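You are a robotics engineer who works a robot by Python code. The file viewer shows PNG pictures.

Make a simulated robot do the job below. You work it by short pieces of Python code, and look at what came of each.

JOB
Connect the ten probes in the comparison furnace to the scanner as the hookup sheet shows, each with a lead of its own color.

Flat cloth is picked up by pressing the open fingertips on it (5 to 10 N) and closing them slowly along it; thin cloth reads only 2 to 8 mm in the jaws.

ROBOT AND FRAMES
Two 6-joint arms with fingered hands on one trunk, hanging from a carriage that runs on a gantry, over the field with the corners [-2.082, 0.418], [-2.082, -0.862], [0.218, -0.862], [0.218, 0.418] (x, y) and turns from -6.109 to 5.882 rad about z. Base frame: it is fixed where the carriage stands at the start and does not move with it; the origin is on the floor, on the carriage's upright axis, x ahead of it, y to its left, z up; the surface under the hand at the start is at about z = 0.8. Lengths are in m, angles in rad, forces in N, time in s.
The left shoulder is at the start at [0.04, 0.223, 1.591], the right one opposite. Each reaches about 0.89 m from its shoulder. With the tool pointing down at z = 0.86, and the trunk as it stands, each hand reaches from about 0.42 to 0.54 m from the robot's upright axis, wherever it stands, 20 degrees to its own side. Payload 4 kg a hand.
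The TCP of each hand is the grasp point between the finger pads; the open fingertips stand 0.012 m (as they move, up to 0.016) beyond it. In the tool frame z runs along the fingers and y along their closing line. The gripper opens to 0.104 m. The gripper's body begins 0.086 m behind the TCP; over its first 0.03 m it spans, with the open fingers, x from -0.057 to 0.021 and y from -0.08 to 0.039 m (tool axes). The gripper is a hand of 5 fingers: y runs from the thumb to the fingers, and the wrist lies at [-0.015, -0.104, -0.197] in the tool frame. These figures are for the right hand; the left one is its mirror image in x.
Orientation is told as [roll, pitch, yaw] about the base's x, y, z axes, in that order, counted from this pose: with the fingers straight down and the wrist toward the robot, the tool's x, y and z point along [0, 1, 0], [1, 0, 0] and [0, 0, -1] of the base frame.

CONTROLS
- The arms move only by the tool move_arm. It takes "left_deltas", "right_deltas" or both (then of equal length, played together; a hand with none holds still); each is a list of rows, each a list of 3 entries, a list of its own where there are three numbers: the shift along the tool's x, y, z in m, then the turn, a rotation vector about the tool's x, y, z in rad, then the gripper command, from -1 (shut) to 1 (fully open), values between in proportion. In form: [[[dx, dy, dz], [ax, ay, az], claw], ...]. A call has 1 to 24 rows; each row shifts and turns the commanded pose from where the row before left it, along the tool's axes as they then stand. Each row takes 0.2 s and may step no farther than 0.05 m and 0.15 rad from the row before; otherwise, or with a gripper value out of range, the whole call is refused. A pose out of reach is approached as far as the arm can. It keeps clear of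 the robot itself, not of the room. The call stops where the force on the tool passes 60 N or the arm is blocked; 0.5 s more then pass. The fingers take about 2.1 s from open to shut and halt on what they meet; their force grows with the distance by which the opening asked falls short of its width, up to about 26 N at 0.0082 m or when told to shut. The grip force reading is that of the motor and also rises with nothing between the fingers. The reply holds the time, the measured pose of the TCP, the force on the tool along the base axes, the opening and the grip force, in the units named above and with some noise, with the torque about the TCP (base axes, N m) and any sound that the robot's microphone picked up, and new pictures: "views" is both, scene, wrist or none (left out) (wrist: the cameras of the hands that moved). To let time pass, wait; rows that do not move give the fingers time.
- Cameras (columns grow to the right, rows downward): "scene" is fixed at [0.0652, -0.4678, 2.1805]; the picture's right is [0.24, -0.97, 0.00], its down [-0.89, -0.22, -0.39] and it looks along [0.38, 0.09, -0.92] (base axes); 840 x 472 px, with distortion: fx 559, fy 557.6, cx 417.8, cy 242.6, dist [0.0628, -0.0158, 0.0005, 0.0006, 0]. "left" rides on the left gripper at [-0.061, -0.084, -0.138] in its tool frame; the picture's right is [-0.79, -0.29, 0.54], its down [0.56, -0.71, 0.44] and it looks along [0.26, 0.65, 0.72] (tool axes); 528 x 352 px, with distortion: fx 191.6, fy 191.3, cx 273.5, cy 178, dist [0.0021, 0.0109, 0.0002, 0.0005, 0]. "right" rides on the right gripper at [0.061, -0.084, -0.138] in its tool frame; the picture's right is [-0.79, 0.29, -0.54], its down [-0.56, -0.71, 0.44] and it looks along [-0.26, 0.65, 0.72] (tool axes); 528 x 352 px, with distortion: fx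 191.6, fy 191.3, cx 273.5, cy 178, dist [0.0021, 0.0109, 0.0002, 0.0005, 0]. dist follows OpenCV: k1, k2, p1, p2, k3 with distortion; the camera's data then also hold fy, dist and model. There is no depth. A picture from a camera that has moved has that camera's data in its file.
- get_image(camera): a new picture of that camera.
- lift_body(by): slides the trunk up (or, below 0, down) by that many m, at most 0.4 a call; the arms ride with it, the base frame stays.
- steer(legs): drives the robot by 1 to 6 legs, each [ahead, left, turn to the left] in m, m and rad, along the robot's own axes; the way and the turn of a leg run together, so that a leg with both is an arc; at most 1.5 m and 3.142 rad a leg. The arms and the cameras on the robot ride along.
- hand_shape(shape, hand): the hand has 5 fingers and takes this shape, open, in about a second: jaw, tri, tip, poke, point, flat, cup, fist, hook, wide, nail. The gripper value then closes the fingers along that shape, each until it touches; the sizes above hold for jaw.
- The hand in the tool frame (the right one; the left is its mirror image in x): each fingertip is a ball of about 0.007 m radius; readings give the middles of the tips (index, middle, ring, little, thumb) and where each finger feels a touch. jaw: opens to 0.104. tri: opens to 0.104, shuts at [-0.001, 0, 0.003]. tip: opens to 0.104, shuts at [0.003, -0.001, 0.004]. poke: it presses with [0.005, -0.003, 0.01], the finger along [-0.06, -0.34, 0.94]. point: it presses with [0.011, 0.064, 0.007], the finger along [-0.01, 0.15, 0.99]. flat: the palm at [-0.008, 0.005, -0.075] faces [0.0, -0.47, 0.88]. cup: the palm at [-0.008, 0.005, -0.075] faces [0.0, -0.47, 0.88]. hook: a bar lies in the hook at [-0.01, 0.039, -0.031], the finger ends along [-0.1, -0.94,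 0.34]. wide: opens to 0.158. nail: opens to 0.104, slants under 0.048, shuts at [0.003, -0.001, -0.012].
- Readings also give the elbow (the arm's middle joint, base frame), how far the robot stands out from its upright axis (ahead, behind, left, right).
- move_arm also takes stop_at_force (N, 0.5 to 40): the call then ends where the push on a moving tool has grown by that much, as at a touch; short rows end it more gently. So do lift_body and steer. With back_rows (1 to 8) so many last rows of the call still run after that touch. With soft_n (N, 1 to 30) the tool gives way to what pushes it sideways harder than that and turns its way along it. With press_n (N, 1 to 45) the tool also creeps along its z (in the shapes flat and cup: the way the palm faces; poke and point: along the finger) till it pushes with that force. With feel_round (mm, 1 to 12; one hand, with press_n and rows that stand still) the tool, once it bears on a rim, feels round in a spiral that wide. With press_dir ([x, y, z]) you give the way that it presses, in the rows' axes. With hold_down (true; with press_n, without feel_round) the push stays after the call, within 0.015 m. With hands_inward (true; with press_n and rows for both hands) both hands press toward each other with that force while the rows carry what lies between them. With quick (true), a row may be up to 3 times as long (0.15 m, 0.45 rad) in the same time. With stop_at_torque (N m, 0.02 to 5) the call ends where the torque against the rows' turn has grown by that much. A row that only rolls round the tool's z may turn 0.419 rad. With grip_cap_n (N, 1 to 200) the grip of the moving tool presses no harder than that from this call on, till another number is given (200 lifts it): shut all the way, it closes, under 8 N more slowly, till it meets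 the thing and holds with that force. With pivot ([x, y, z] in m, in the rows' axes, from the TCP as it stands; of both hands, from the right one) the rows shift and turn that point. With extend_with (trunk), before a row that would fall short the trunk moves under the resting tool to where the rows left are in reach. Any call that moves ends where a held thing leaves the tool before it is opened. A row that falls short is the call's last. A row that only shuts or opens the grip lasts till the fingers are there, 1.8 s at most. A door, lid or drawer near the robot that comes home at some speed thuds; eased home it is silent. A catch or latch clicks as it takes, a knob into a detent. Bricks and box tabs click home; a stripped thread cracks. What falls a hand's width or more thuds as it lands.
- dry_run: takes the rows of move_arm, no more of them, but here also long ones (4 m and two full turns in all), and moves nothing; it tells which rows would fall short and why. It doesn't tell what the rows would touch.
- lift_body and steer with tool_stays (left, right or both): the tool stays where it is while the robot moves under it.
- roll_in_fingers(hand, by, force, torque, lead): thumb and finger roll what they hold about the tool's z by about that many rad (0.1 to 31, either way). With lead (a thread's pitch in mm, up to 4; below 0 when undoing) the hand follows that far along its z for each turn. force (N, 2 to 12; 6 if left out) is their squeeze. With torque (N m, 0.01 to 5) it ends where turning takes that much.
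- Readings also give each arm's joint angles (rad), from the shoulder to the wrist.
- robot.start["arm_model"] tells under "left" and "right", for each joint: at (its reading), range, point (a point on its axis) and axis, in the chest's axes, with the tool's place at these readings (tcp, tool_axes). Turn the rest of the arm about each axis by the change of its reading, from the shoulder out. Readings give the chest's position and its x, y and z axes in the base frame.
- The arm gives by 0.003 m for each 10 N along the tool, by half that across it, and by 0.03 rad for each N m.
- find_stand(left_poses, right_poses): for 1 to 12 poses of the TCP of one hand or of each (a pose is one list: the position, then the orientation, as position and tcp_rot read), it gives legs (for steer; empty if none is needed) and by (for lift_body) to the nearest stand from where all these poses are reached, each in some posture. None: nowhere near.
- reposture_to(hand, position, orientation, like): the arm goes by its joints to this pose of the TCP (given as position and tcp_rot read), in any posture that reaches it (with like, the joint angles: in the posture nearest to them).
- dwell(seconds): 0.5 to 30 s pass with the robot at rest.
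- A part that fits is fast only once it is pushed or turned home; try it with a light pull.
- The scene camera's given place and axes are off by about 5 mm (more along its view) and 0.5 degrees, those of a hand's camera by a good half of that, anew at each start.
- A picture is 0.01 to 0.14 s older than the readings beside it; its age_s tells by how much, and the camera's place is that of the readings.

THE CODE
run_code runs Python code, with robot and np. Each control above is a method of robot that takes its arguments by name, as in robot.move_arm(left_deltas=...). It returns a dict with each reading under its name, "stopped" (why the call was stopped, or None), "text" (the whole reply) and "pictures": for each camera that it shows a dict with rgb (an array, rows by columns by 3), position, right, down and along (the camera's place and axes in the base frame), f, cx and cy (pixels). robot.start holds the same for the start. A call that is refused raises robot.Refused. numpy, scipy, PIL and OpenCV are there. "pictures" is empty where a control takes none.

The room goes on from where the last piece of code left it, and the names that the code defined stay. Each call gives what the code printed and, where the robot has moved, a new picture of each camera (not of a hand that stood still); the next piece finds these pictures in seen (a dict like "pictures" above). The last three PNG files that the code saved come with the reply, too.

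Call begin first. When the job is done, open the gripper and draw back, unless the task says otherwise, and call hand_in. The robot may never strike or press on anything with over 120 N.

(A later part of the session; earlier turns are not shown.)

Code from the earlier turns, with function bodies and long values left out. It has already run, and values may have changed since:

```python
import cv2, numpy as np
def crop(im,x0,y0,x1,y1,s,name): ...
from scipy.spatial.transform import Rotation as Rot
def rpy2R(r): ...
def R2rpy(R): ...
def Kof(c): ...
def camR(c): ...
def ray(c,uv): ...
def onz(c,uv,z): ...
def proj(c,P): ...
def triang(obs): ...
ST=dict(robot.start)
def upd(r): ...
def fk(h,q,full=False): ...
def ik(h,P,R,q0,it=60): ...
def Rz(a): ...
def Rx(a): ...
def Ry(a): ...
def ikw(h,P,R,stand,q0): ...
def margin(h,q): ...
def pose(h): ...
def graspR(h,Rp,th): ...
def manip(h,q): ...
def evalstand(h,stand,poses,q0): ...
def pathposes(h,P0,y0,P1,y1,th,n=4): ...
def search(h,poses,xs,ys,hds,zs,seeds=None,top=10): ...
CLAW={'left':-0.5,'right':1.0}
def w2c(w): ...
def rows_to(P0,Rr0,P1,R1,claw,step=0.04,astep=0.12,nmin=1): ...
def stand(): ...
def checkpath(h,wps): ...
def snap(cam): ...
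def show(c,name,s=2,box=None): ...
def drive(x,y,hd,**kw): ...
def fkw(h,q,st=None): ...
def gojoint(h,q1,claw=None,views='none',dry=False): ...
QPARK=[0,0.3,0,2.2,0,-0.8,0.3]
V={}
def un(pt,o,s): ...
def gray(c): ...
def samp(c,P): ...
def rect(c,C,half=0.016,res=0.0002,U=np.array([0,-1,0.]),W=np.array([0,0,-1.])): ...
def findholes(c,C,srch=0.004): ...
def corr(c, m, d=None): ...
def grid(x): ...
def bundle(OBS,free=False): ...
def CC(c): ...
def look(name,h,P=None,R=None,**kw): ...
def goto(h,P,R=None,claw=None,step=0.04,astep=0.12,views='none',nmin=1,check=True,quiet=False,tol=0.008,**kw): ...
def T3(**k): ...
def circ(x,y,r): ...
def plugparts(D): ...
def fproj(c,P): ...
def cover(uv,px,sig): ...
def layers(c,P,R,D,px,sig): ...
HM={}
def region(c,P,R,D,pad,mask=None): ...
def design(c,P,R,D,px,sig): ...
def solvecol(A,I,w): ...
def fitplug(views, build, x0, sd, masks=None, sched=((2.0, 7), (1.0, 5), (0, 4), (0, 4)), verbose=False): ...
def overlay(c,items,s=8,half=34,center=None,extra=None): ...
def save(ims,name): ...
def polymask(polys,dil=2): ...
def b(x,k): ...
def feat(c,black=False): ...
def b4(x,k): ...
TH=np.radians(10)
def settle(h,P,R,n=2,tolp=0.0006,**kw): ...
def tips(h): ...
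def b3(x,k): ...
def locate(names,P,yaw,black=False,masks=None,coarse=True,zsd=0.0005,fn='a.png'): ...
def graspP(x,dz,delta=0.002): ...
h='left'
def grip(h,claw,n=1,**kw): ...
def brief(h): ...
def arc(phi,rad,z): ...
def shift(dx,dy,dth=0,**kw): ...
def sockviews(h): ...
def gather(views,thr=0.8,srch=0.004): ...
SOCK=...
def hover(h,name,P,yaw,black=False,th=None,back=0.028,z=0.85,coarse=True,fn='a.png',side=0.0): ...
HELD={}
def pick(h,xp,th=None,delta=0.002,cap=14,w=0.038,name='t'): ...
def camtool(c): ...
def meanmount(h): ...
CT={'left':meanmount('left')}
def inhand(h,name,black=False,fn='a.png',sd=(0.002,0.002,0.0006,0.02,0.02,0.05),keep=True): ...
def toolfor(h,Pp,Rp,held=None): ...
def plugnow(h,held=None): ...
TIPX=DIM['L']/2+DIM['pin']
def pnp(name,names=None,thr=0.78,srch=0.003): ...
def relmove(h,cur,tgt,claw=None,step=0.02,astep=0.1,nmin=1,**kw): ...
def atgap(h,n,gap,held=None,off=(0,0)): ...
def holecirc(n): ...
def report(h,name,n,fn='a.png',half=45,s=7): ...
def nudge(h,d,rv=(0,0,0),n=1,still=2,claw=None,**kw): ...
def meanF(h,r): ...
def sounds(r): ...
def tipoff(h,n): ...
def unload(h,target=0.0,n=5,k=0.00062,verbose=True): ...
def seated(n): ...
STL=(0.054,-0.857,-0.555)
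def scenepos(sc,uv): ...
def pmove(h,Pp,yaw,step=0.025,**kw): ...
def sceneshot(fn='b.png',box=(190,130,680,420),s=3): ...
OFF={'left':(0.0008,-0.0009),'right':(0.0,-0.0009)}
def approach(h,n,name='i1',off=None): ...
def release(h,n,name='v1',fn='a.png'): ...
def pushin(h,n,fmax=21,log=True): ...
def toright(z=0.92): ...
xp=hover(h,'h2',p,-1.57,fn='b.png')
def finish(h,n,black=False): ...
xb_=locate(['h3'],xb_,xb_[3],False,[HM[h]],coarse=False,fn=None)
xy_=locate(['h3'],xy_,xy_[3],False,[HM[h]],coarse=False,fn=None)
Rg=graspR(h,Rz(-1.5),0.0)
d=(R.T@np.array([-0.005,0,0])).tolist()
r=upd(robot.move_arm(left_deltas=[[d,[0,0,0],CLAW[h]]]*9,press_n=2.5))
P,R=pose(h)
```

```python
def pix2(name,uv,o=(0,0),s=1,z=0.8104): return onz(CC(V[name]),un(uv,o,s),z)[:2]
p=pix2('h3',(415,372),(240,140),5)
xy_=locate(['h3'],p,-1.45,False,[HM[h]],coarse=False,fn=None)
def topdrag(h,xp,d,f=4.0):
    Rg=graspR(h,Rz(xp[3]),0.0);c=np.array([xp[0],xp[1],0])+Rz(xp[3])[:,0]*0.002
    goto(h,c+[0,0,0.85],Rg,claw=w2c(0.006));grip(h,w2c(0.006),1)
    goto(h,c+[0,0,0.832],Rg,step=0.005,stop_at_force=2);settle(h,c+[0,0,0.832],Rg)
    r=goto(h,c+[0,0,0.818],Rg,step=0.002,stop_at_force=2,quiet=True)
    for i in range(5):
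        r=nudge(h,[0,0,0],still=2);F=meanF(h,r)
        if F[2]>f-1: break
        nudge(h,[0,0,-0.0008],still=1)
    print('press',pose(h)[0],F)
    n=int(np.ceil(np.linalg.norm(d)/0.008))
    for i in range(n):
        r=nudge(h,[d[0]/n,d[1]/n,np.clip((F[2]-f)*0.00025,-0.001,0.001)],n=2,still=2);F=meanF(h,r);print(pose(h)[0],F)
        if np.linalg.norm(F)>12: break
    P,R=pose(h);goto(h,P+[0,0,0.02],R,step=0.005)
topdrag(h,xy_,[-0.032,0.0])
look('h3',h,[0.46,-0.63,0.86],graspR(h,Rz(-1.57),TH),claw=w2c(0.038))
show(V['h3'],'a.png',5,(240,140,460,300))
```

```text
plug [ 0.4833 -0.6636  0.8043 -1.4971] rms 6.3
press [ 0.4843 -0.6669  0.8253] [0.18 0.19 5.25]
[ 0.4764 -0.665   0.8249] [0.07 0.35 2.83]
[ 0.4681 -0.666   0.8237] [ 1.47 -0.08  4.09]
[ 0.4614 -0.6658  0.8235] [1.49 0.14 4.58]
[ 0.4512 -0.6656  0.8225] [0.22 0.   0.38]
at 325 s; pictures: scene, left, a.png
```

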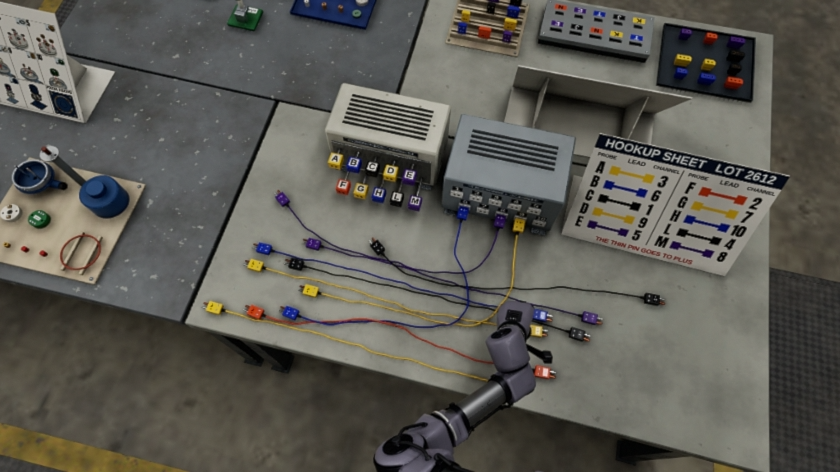

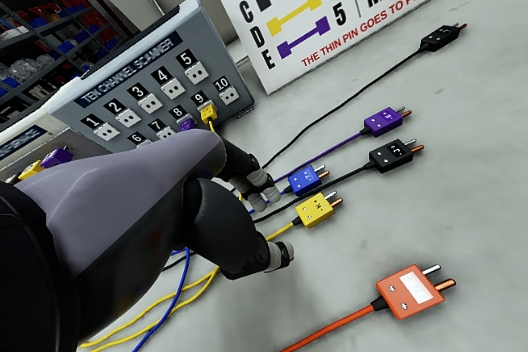

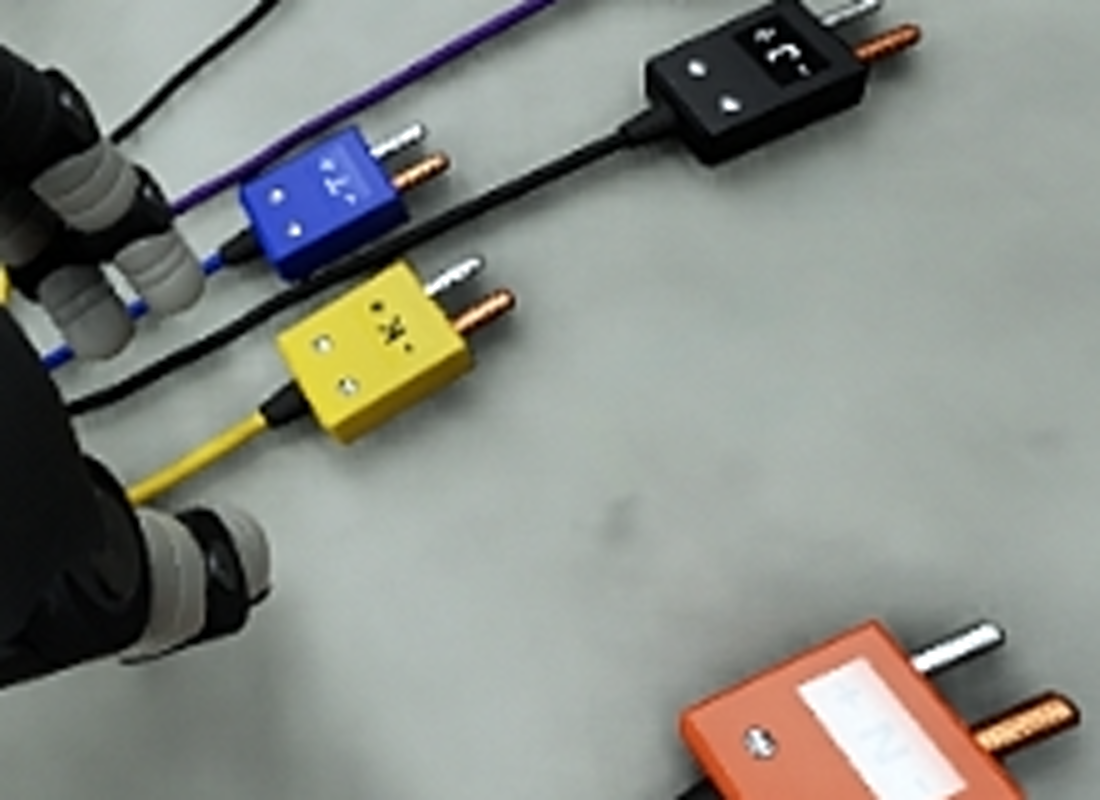

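```python
xy_=locate(['h3'],pix2('h3',(374,335),(240,140),5),-1.45,False,[HM[h]],coarse=False,fn=None)
xb_=locate(['h3'],xb_,xb_[3],False,[HM[h]],coarse=False,fn=None)
mid=(xy_[:2]+xb_[:2])/2;print(mid,np.linalg.norm(xy_[:2]-xb_[:2]))
yaw=-1.5;Rg=graspR(h,Rz(yaw),np.radians(3));w=0.05
c=np.r_[mid[0]-0.001,xy_[1],0]-Rz(yaw)[:,1]*(w/2+0.007)
goto(h,c+[0,0,0.85],Rg,claw=w2c(w));grip(h,w2c(w),1)
goto(h,c+[0,0,0.83],Rg,step=0.005,stop_at_force=2);settle(h,c+[0,0,0.83],Rg);print(tips(h)[[0,1,4]])
r=goto(h,c+[0,0,0.8165],Rg,step=0.002,stop_at_force=2,quiet=True);brief(h)
if pose(h)[0][2]<0.8215:
    r=nudge(h,[-0.034,0,0],n=10,stop_at_force=4);print(sounds(r))
    nudge(h,[0.003,0,0])
P,R=pose(h);goto(h,P+[0,0,0.025],R,step=0.005)
look('h3',h,[0.455,-0.63,0.86],graspR(h,Rz(-1.57),TH),claw=w2c(0.038))
show(V['h3'],'a.png',5,(240,140,460,300))
```

```text
plug [ 0.4794 -0.6658  0.8042 -1.4865] rms 5.8
plug [ 0.5229 -0.6718  0.804  -1.5773] rms 7.0
[ 0.5012 -0.6688] 0.04385719698163369
[[ 0.501  -0.674   0.8255]
 [ 0.4996 -0.6558  0.8245]
 [ 0.4357 -0.6704  0.8259]]
left pos [0.4679, -0.6698, 0.8173] rot [-0.049, -0.002, 0.072] F [0.1, -0.3, 0.7] T [0.07, -0.02, -0.02] w 0.0478 gf 0.1
  tips [[-0.0078, 0.0326, 0.004], [0.0104, 0.0323, 0.0041], [-0.0002, -0.0324, 0.0036]] ['left_touch: [-, [0.01, 0.0414, 0.005], -, -, -]']
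[]
at 337 s; pictures: scene, left, a.png
```

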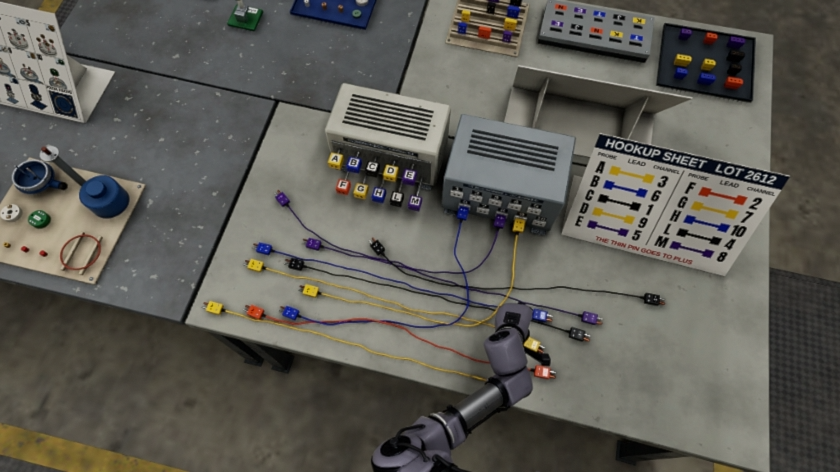

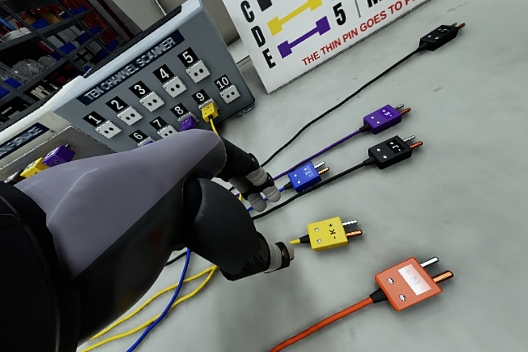

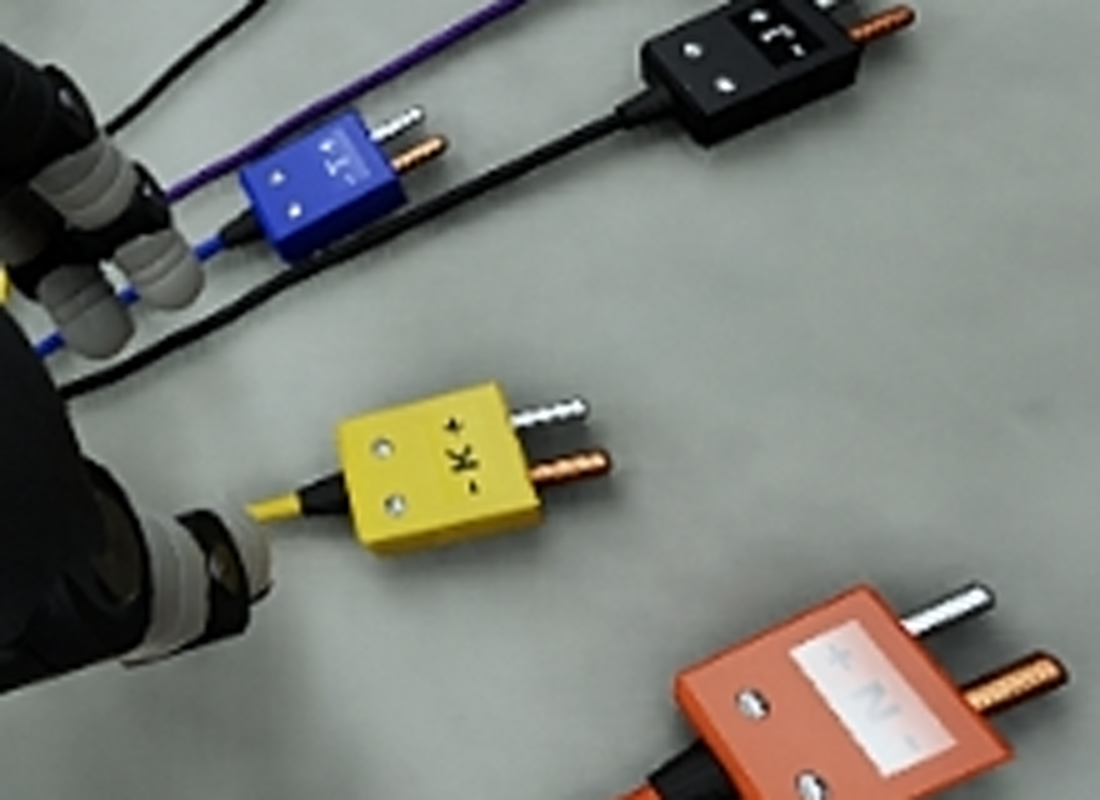

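```python
xy_=locate(['h3'],pix2('h3',(440,460),(240,140),5),-1.85,False,[HM[h]],coarse=False,fn=None)
xp=hover(h,'h2',xy_,xy_[3],fn='a.png',coarse=False)
pick(h,xp)
pmove(h,[0.46,-0.64,0.88],-1.5)
print(drive(*STL))
sceneshot('b.png')
pmove(h,[0.62,-0.55,0.89],-0.6)
pmove(h,[0.64,-0.475,0.88],0)
sceneshot('c.png')
```

```text
plug [ 0.4442 -0.6631  0.8041 -1.7967] rms 5.0
plug [ 0.4437 -0.6637  0.8042 -1.7916] rms 5.5
touch z 0.8148 ['left_touch: [-, [0.0137, 0.024, 0.0111], -, -, -]']
left pos [0.4435, -0.6605, 0.8148] rot [-0.169, 0.002, -0.222] F [0.7, -1.0, 1.7] T [0.01, -0.04, 0.01] w 0.0202 gf 13.8
  tips [[-0.0075, 0.0163, 0.0037], [0.0101, 0.0158, 0.0046], [0.0, -0.0196, 0.0029]] ['left_mean force: [0.23, -0.02, 1.16]', 'left_touch: [[-0.0075, 0.0111, 0.004], [0.0115, 0.0114, 0.005], -, -, [0.0003, -0.0133, 0.0029]]']
[0.0509, -0.859, -0.555]
at 353 s; pictures: scene, right, left, a.png, b.png, c.png
```

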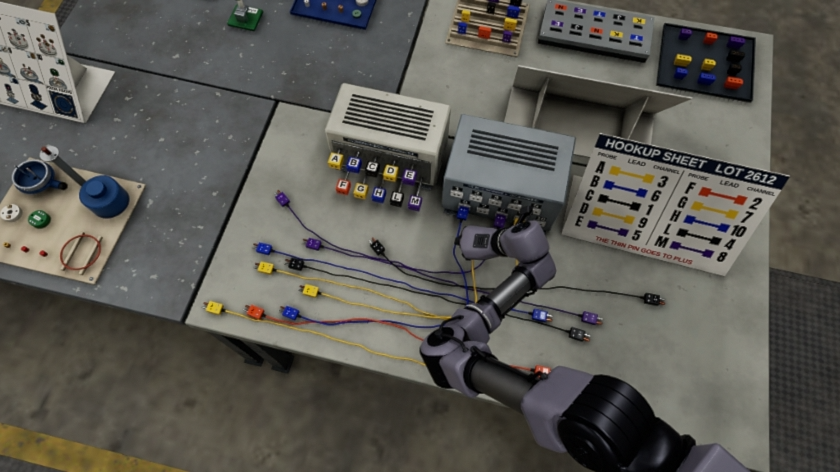

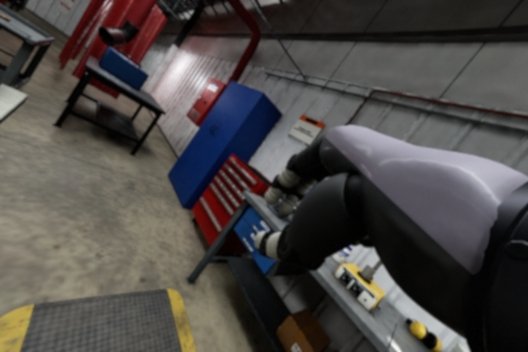

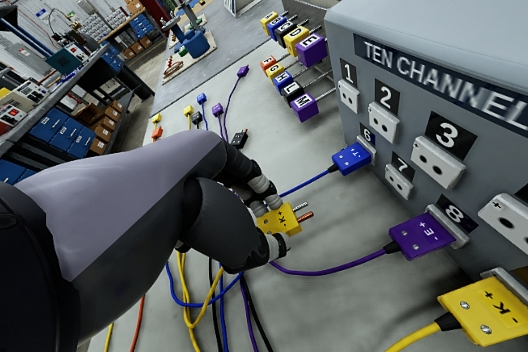

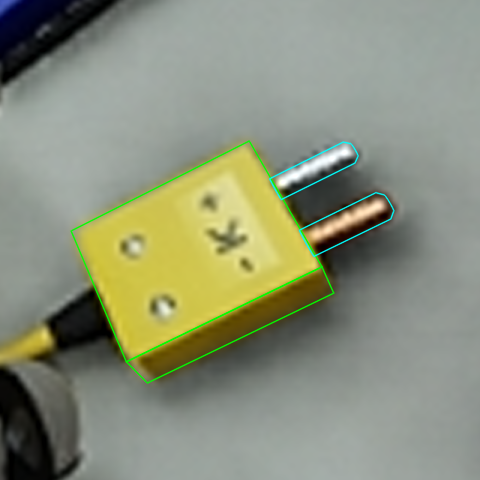

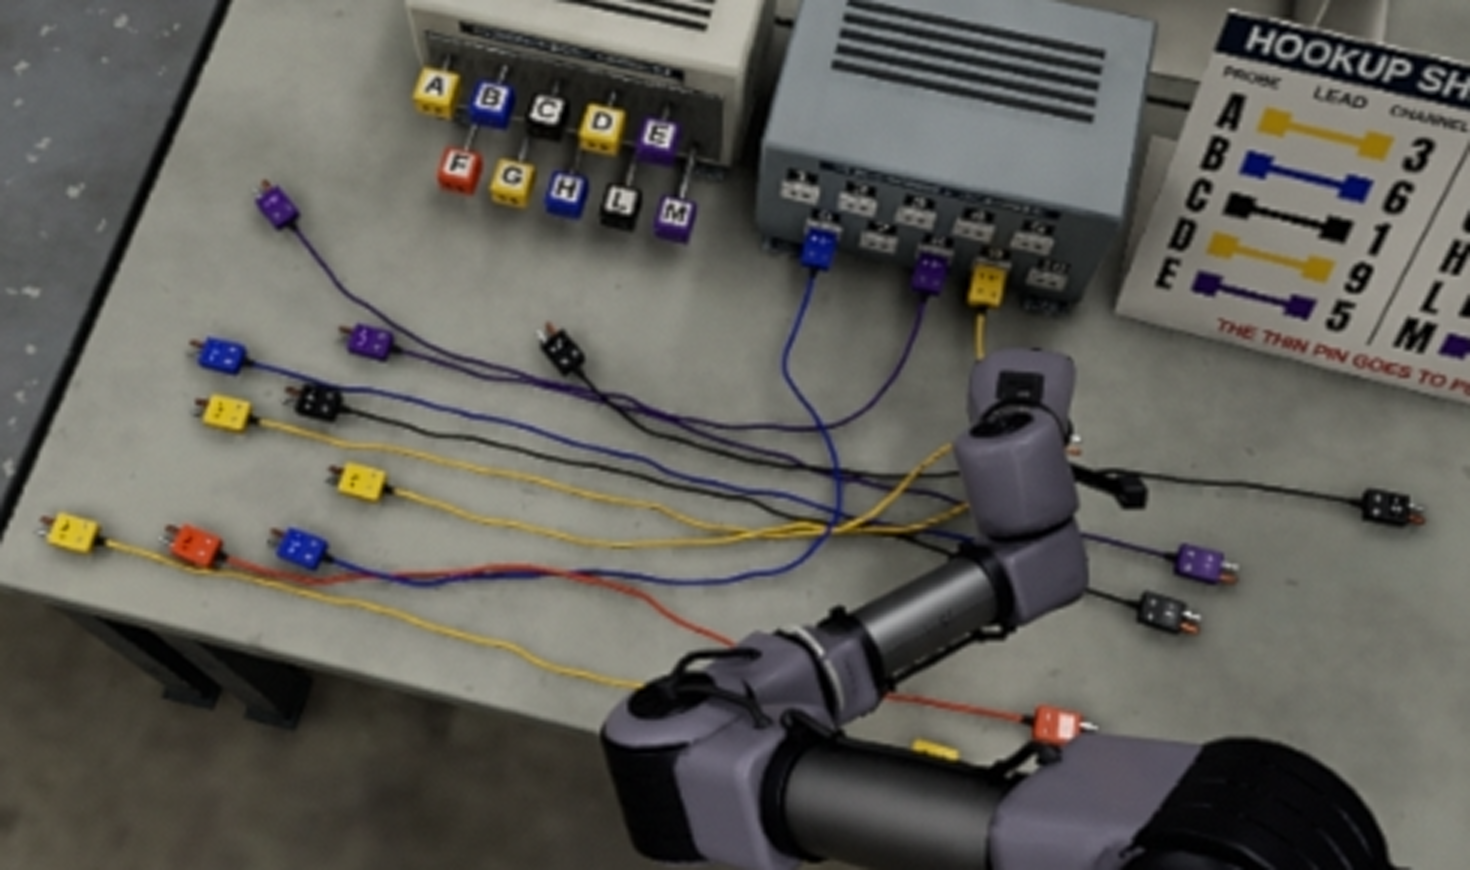

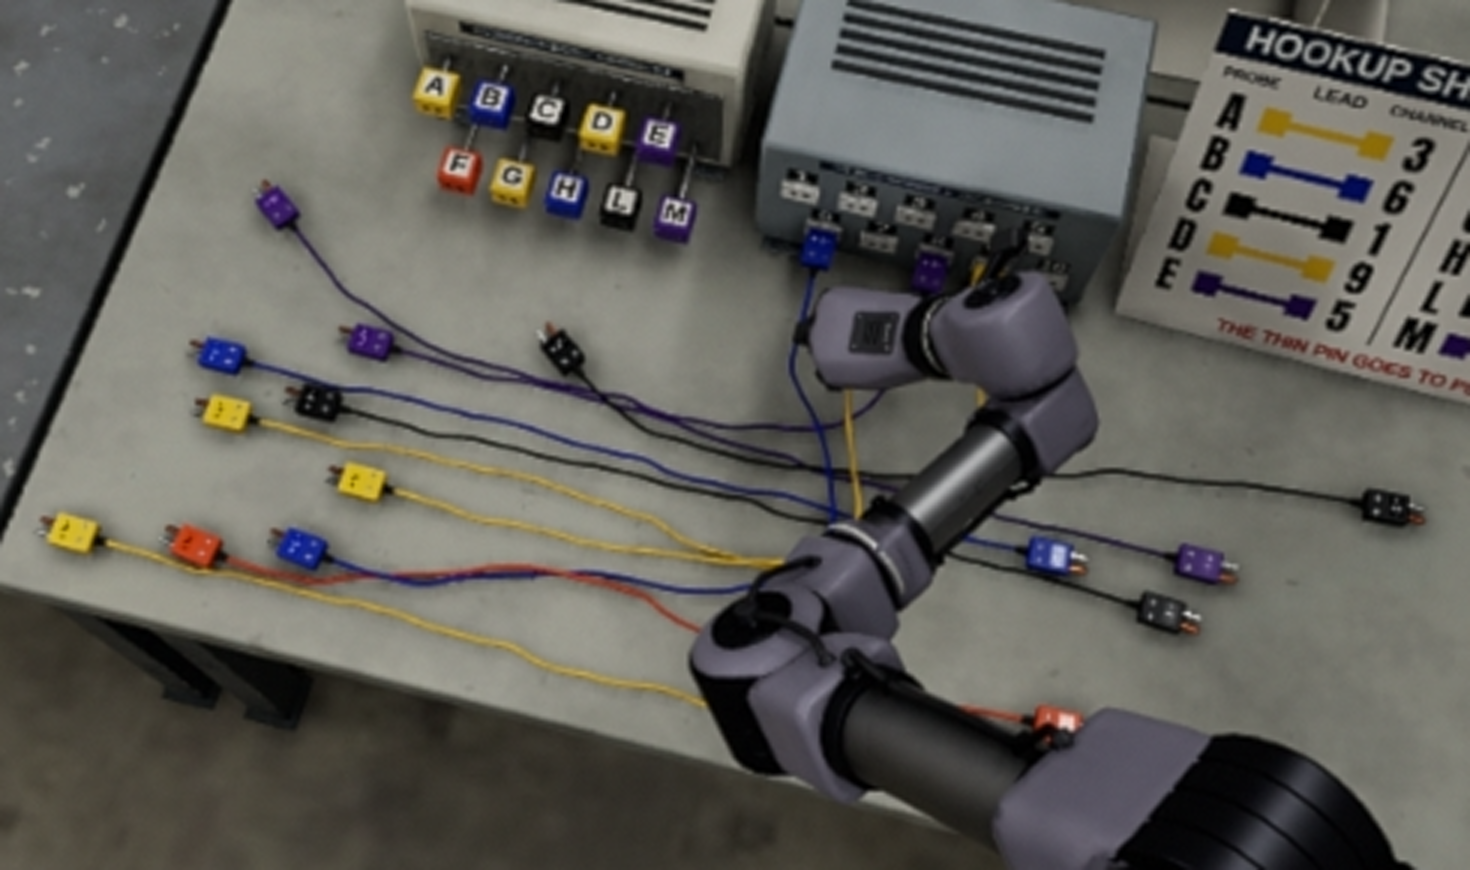

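```python
pmove(h,[0.656,-0.473,0.87],0)
finish(h,'7')
toright()
print(drive(0.52-0.57,STL[1],STL[2]))
look('h3',h,[0.535,-0.635,0.86],graspR(h,Rz(-1.57),TH),claw=w2c(0.038))
xb_=locate(['h3'],xb_,xb_[3],False,[HM[h]],coarse=False,fn=None)
def topview(name,ce,half=0.06,res=0.0002,z=0.7995,items=()):
    c=CC(V[name]);im,a=rect(c,np.array([ce[0],ce[1],z]),half,res,U=np.array([0,-1,0.]),W=np.array([-1,0,0.]))
    im=np.ascontiguousarray(im.astype(np.uint8));n=len(a)
    f=lambda p:(int((ce[1]-p[1]+half)/res),int((ce[0]-p[0]+half)/res))
    for x in items:
        Rp=Rz(x[3]);q=[np.array(x[:3])+Rp@[i*0.0175,j*0.0127,0] for i,j in((1,1),(1,-1),(-1,-1),(-1,1))]
        cv2.polylines(im,[np.array([f(p) for p in q],np.int32)],True,(0,255,0),1)
        for i,j in((0.006,0.026),(-0.012,0.026),(-0.002,-0.026)):
            j=j if c['hand']=='left' else -j
            cv2.circle(im,f(np.array(x[:3])+Rp@[i,j,0]),int(0.007/res),(255,0,255),1)
    return im
save([topview('h3',xb_,items=[xb_])],'b.png')
```

```text
inhand d(mm,mrad) [-1.4 -0.9 -0.1 -0.4 -0.1  0.3] sd [ 0.2  0.3  0.6 18.5 16.2 11.5] rms 4.3
pnp ['1', '2', '3', '7'] [-0.   0.5 -0.3  0.1  0.7 -0.6] res 0.14
tip-socket mm [-67.2  -1.2   2.1] rot mrad [ 3.  1. -1.] reading-pnp [ 0.3 -0.3 -0. ]
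pnp ['1', '2', '3', '4', '7'] [-0.1  0.3 -0.4  0.4  0.4 -0. ] res 0.15
tip-socket mm [-45.8   1.2  -0.8] rot mrad [-3. -0.  4.] reading-pnp [ 0.9 -0.3  0.2]
at gap [-3.3 -0.1 -2.2]
[-0.4 -0.6 -1.6] [ 0.1 -0.  -0. ] 
[ 0.9 -0.5 -2.1] [-0.9  0.8 -0.4] 
[ 1.3  0.  -1.8] [-2.9  2.  -0.6] 
[ 3.8  0.2 -0.9] [-2.8  2.4 -0.3] 
[ 4.4  0.4 -2.5] [-4.6  2.5  0.6] 
[ 7.4  1.3 -1.6] [-4.   2.5 -0.3] 
[ 9.3  0.4 -3.1] [-4.8  1.3 -0.4] 
[8.6 1.3 0. ] [-6.2  0.6 -0.9] 
[10.4  0.9 -1.3] [-8.3  0.7  1.2] 
[10.2  1.5 -1.3] [-10.7  -0.    0.9] 
[14.8  1.9 -0.6] [-10.3   0.4   0.3] 
[16.2  1.4 -2.4] [-10.    0.2   0.9] ['heard: snap']
[16.6  1.5 -2.7] [-13.8  -1.4   2.4] 
[18.   1.6 -3. ] [-16.2  -0.6   2.4] 
seated True
rest [15.   0.9 -2.6] pull [2.19 0.4  0.04] [14.9  0.8 -2.4] []
pnp ['1', '2', '3', '4'] [ 0.2  0.6 -0.1  1.2 -0.1 -1.4] res 0.09
[-0.0506, -0.8584, -0.552]
plug [ 0.5221 -0.6721  0.8042 -1.5625] rms 5.0
at 396 s; pictures: scene, right, left, c.png, a.png, b.png
```

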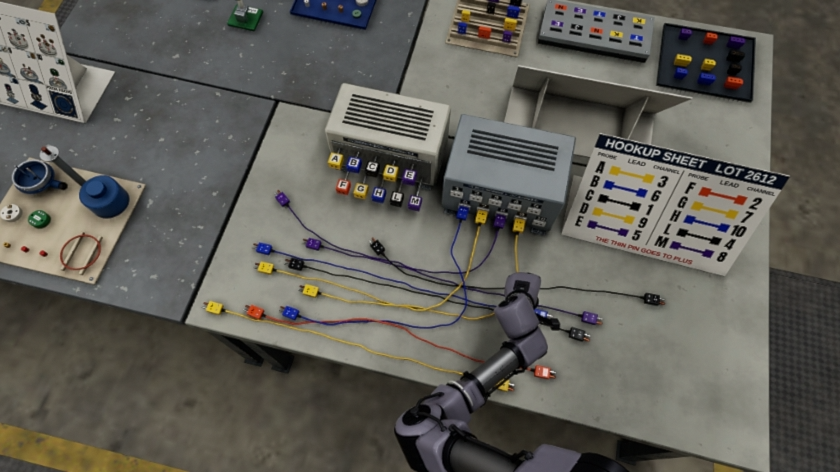

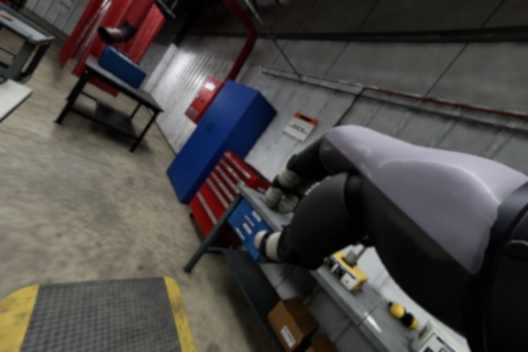

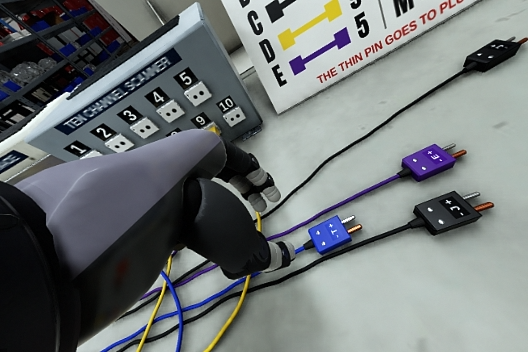

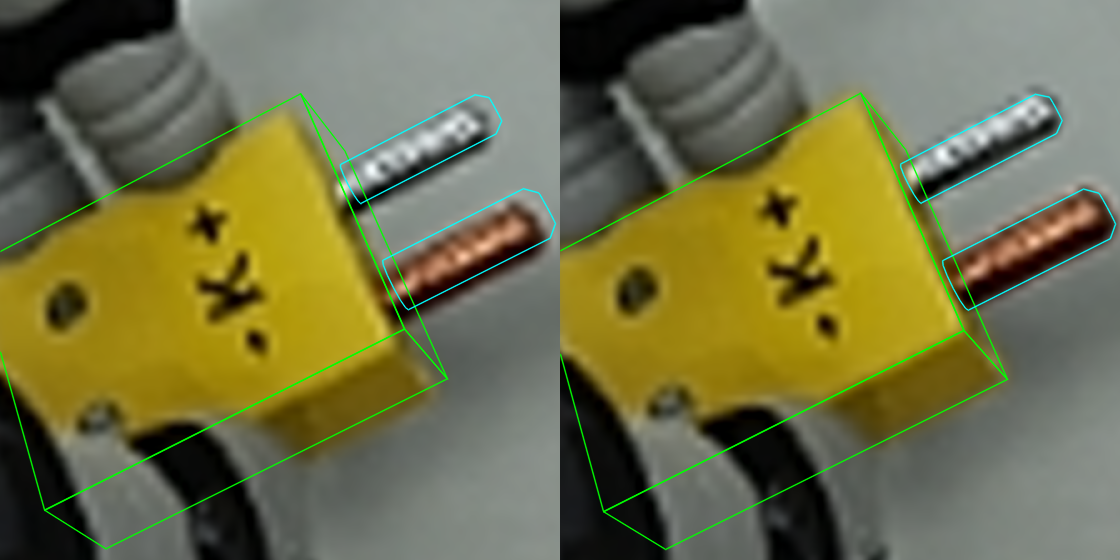

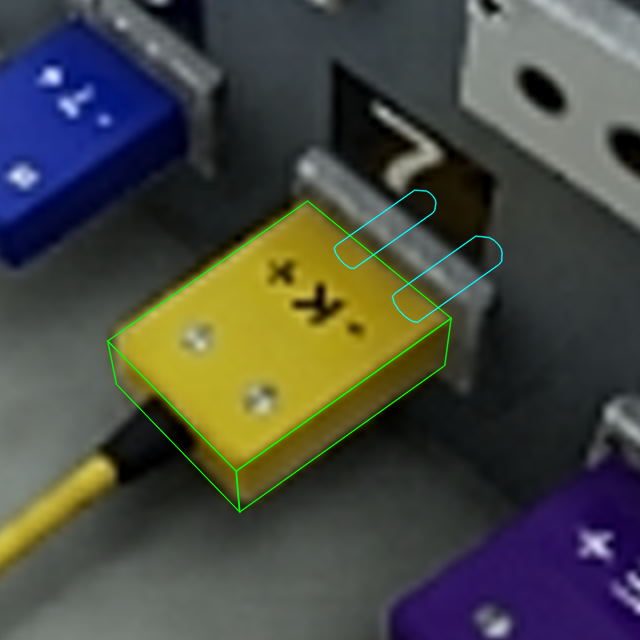

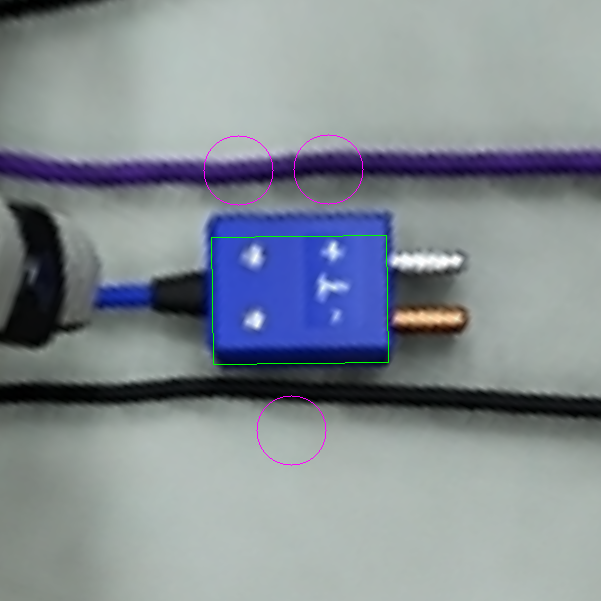

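```python
OFF['left']=(0.0007,-0.0014)
def sweep(h,c,yaw,w0,w1,d=None,roll=0.02):
    Rg=graspR(h,Rz(yaw),np.radians(1))@Rx(-roll);c=np.array([c[0],c[1],0])
    goto(h,c+[0,0,0.85],Rg,claw=w2c(w0));grip(h,w2c(w0),1)
    goto(h,c+[0,0,0.828],Rg,step=0.005,stop_at_force=2);settle(h,c+[0,0,0.828],Rg)
    r=goto(h,c+[0,0,0.806],Rg,step=0.002,stop_at_force=2,quiet=True);brief(h);print(tips(h)[[0,1,4]])
    if pose(h)[0][2]>0.815: print('high');
    ws=np.linspace(w0,w1,int(abs(w1-w0)/0.006)+2)[1:]
    r=upd(robot.move_arm(**{h+'_deltas':[[[0,0,0],[0,0,0],w2c(w)] for w in list(ws)+[w1]*2]}));CLAW[h]=w2c(w1);brief(h)
    if d is not None: r=nudge(h,[d[0],d[1],0],n=int(np.linalg.norm(d)/0.004)+1,stop_at_force=6);print(sounds(r))
    P,R=pose(h);goto(h,P+[0,0,0.025],R,step=0.005)
sweep(h,[0.5215,-0.637],-1.57,0.010,0.075)
look('h3',h,[0.535,-0.635,0.86],graspR(h,Rz(-1.57),TH),claw=w2c(0.038))
xb_=locate(['h3'],xb_,xb_[3],False,[HM[h]],coarse=False,fn=None)
save([topview('h3',xb_,items=[xb_])],'b.png')
```

```text
left pos [0.5223, -0.6385, 0.813] rot [-0.016, -0.019, 0.002] F [0.0, 0.4, -0.1] T [0.02, 0.03, 0.01] w 0.0104 gf 0.0
  tips [[-0.0082, 0.0118, 0.0042], [0.0095, 0.0122, 0.0036], [-0.0005, -0.0132, 0.0026]] ['left_touch: [-, -, -, -, [-0.0029, -0.0159, 0.0125]]']
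[[ 0.5342 -0.6467  0.8092]
 [ 0.5346 -0.629   0.8095]
 [ 0.5092 -0.6391  0.8102]]
left pos [0.5223, -0.6385, 0.8128] rot [-0.017, -0.019, 0.004] F [0.3, 0.4, 0.2] T [0.02, 0.03, 0.01] w 0.0747 gf 0.1
  tips [[-0.0096, 0.0443, 0.005], [0.0098, 0.0435, 0.0037], [0.0, -0.0453, 0.0029]] ['left_mean force: [0.16, 0.02, 0.85]']
plug [ 0.5219 -0.6715  0.8045 -1.5626] rms 4.8
at 412 s; pictures: scene, b.png
```

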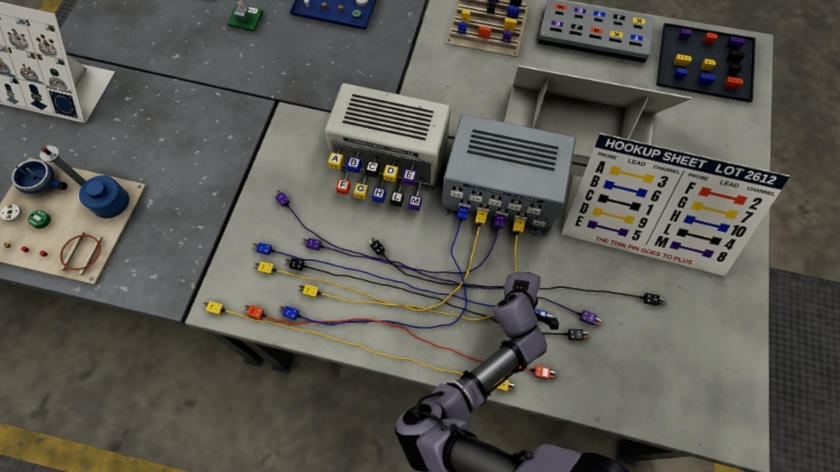

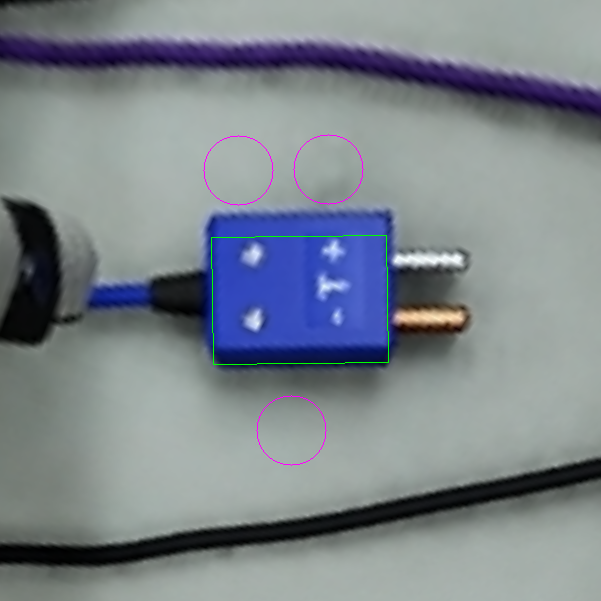

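```python
goto('left',[0.55,-0.64,0.95])
print(gojoint('left',QPARK,dry=True))
gojoint('left',QPARK,claw=w2c(0.038))
STR=(0.054,0.165,0.555)
print(drive(-0.1,0.165,ST['robot x, y, heading'][2]));print(drive(-0.1,0.165,0.555));print(drive(*STR))
h='right'
q,e=ikw(h,[0.60,0.02,0.93],graspR(h,Rz(1.4),TH),stand(),[-0.2,0.3,0,1.7,0,-0.9,0.7]);print(q,e)
print(gojoint(h,q,dry=True))
QR0=q
```

```text
[[ 0.5507 -0.64    0.9507]
 [ 0.5557 -0.6721  0.9643]
 [ 0.5617 -0.704   0.9819]
 [ 0.5682 -0.7353  1.0034]
 [ 0.5747 -0.7652  1.0289]
 [ 0.5809 -0.7931  1.0581]
 [ 0.5863 -0.8186  1.0907]
 [ 0.5904 -0.8411  1.1263]
 [ 0.5929 -0.8603  1.1644]]
[-0.0776, 0.1959, -0.553]
[-0.0988, 0.1665, 0.55]
[0.0605, 0.1597, 0.554]
[-0.3423  0.4348  0.      2.0606 -0.0336 -1.1723  1.0486] 2.4337511291223047e-06
[[0.6981 0.1672 1.1572]
 [0.691  0.1545 1.1228]
 [0.6821 0.14   1.0898]
 [0.6716 0.1238 1.0584]
 [0.6597 0.1059 1.0287]
 [0.6464 0.0865 1.0009]
 [0.6319 0.0656 0.9751]
 [0.6164 0.0434 0.9515]
 [0.6    0.02   0.93  ]]
at 426 s; pictures: scene, right, left
```

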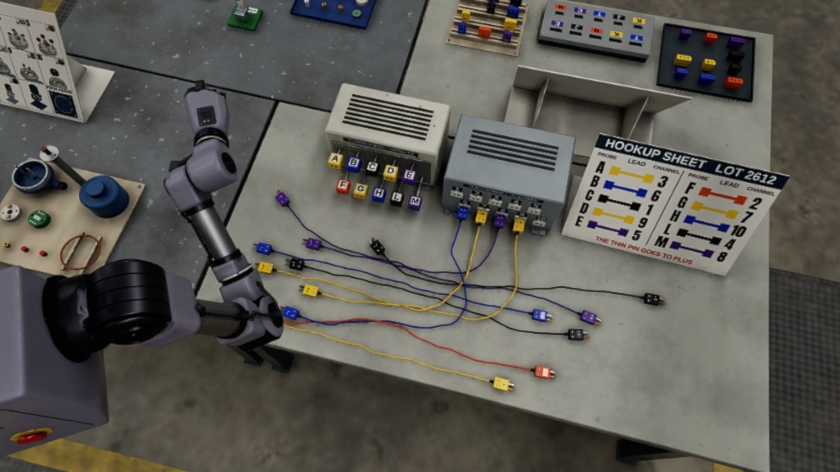

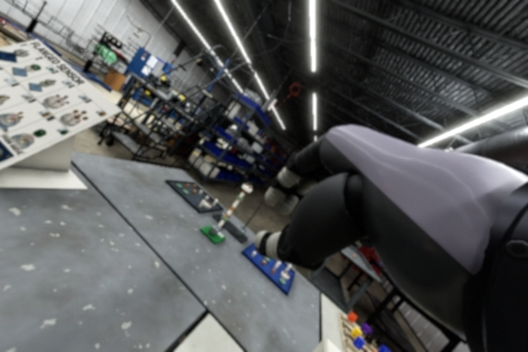

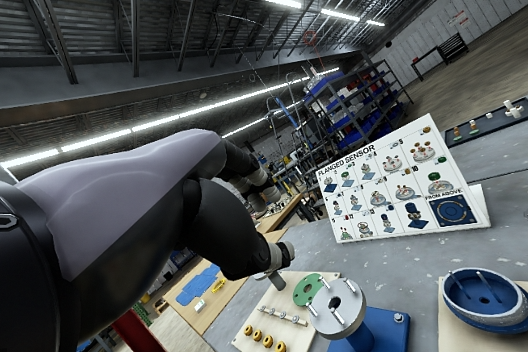

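```python
gojoint(h,QR0,claw=w2c(0.038))
look('r1',h,[0.62,-0.07,0.87],graspR(h,Rz(1.57),np.radians(30)))
look('r2',h,[0.62,-0.04,0.86],graspR(h,Rz(0.95),TH))
look('r3',h,[0.62,-0.12,0.87],graspR(h,Rz(0.7),TH))
look('r4',h,[0.61,-0.15,0.86],graspR(h,Rz(0),TH))
look('r5',h,[0.63,-0.20,0.87],graspR(h,Rz(0),np.radians(30)))
look('r6',h,[0.63,-0.22,0.90],graspR(h,Rz(0.5),np.radians(20)))
look('r7',h,[0.63,-0.10,0.88],graspR(h,Rz(1.2),TH)@Rx(0.35))
CT['right']=meanmount('right')
for n,f in zip(['r2','r4','r7'],'abc'): show(V[n],f+'.png',2)
```

```text
mount [ 0.0619 -0.0842 -0.1376] [0.0013 0.0004 0.0006] [0.0009 0.0008 0.0011]
at 442 s; pictures: scene, right, a.png, b.png, c.png
```

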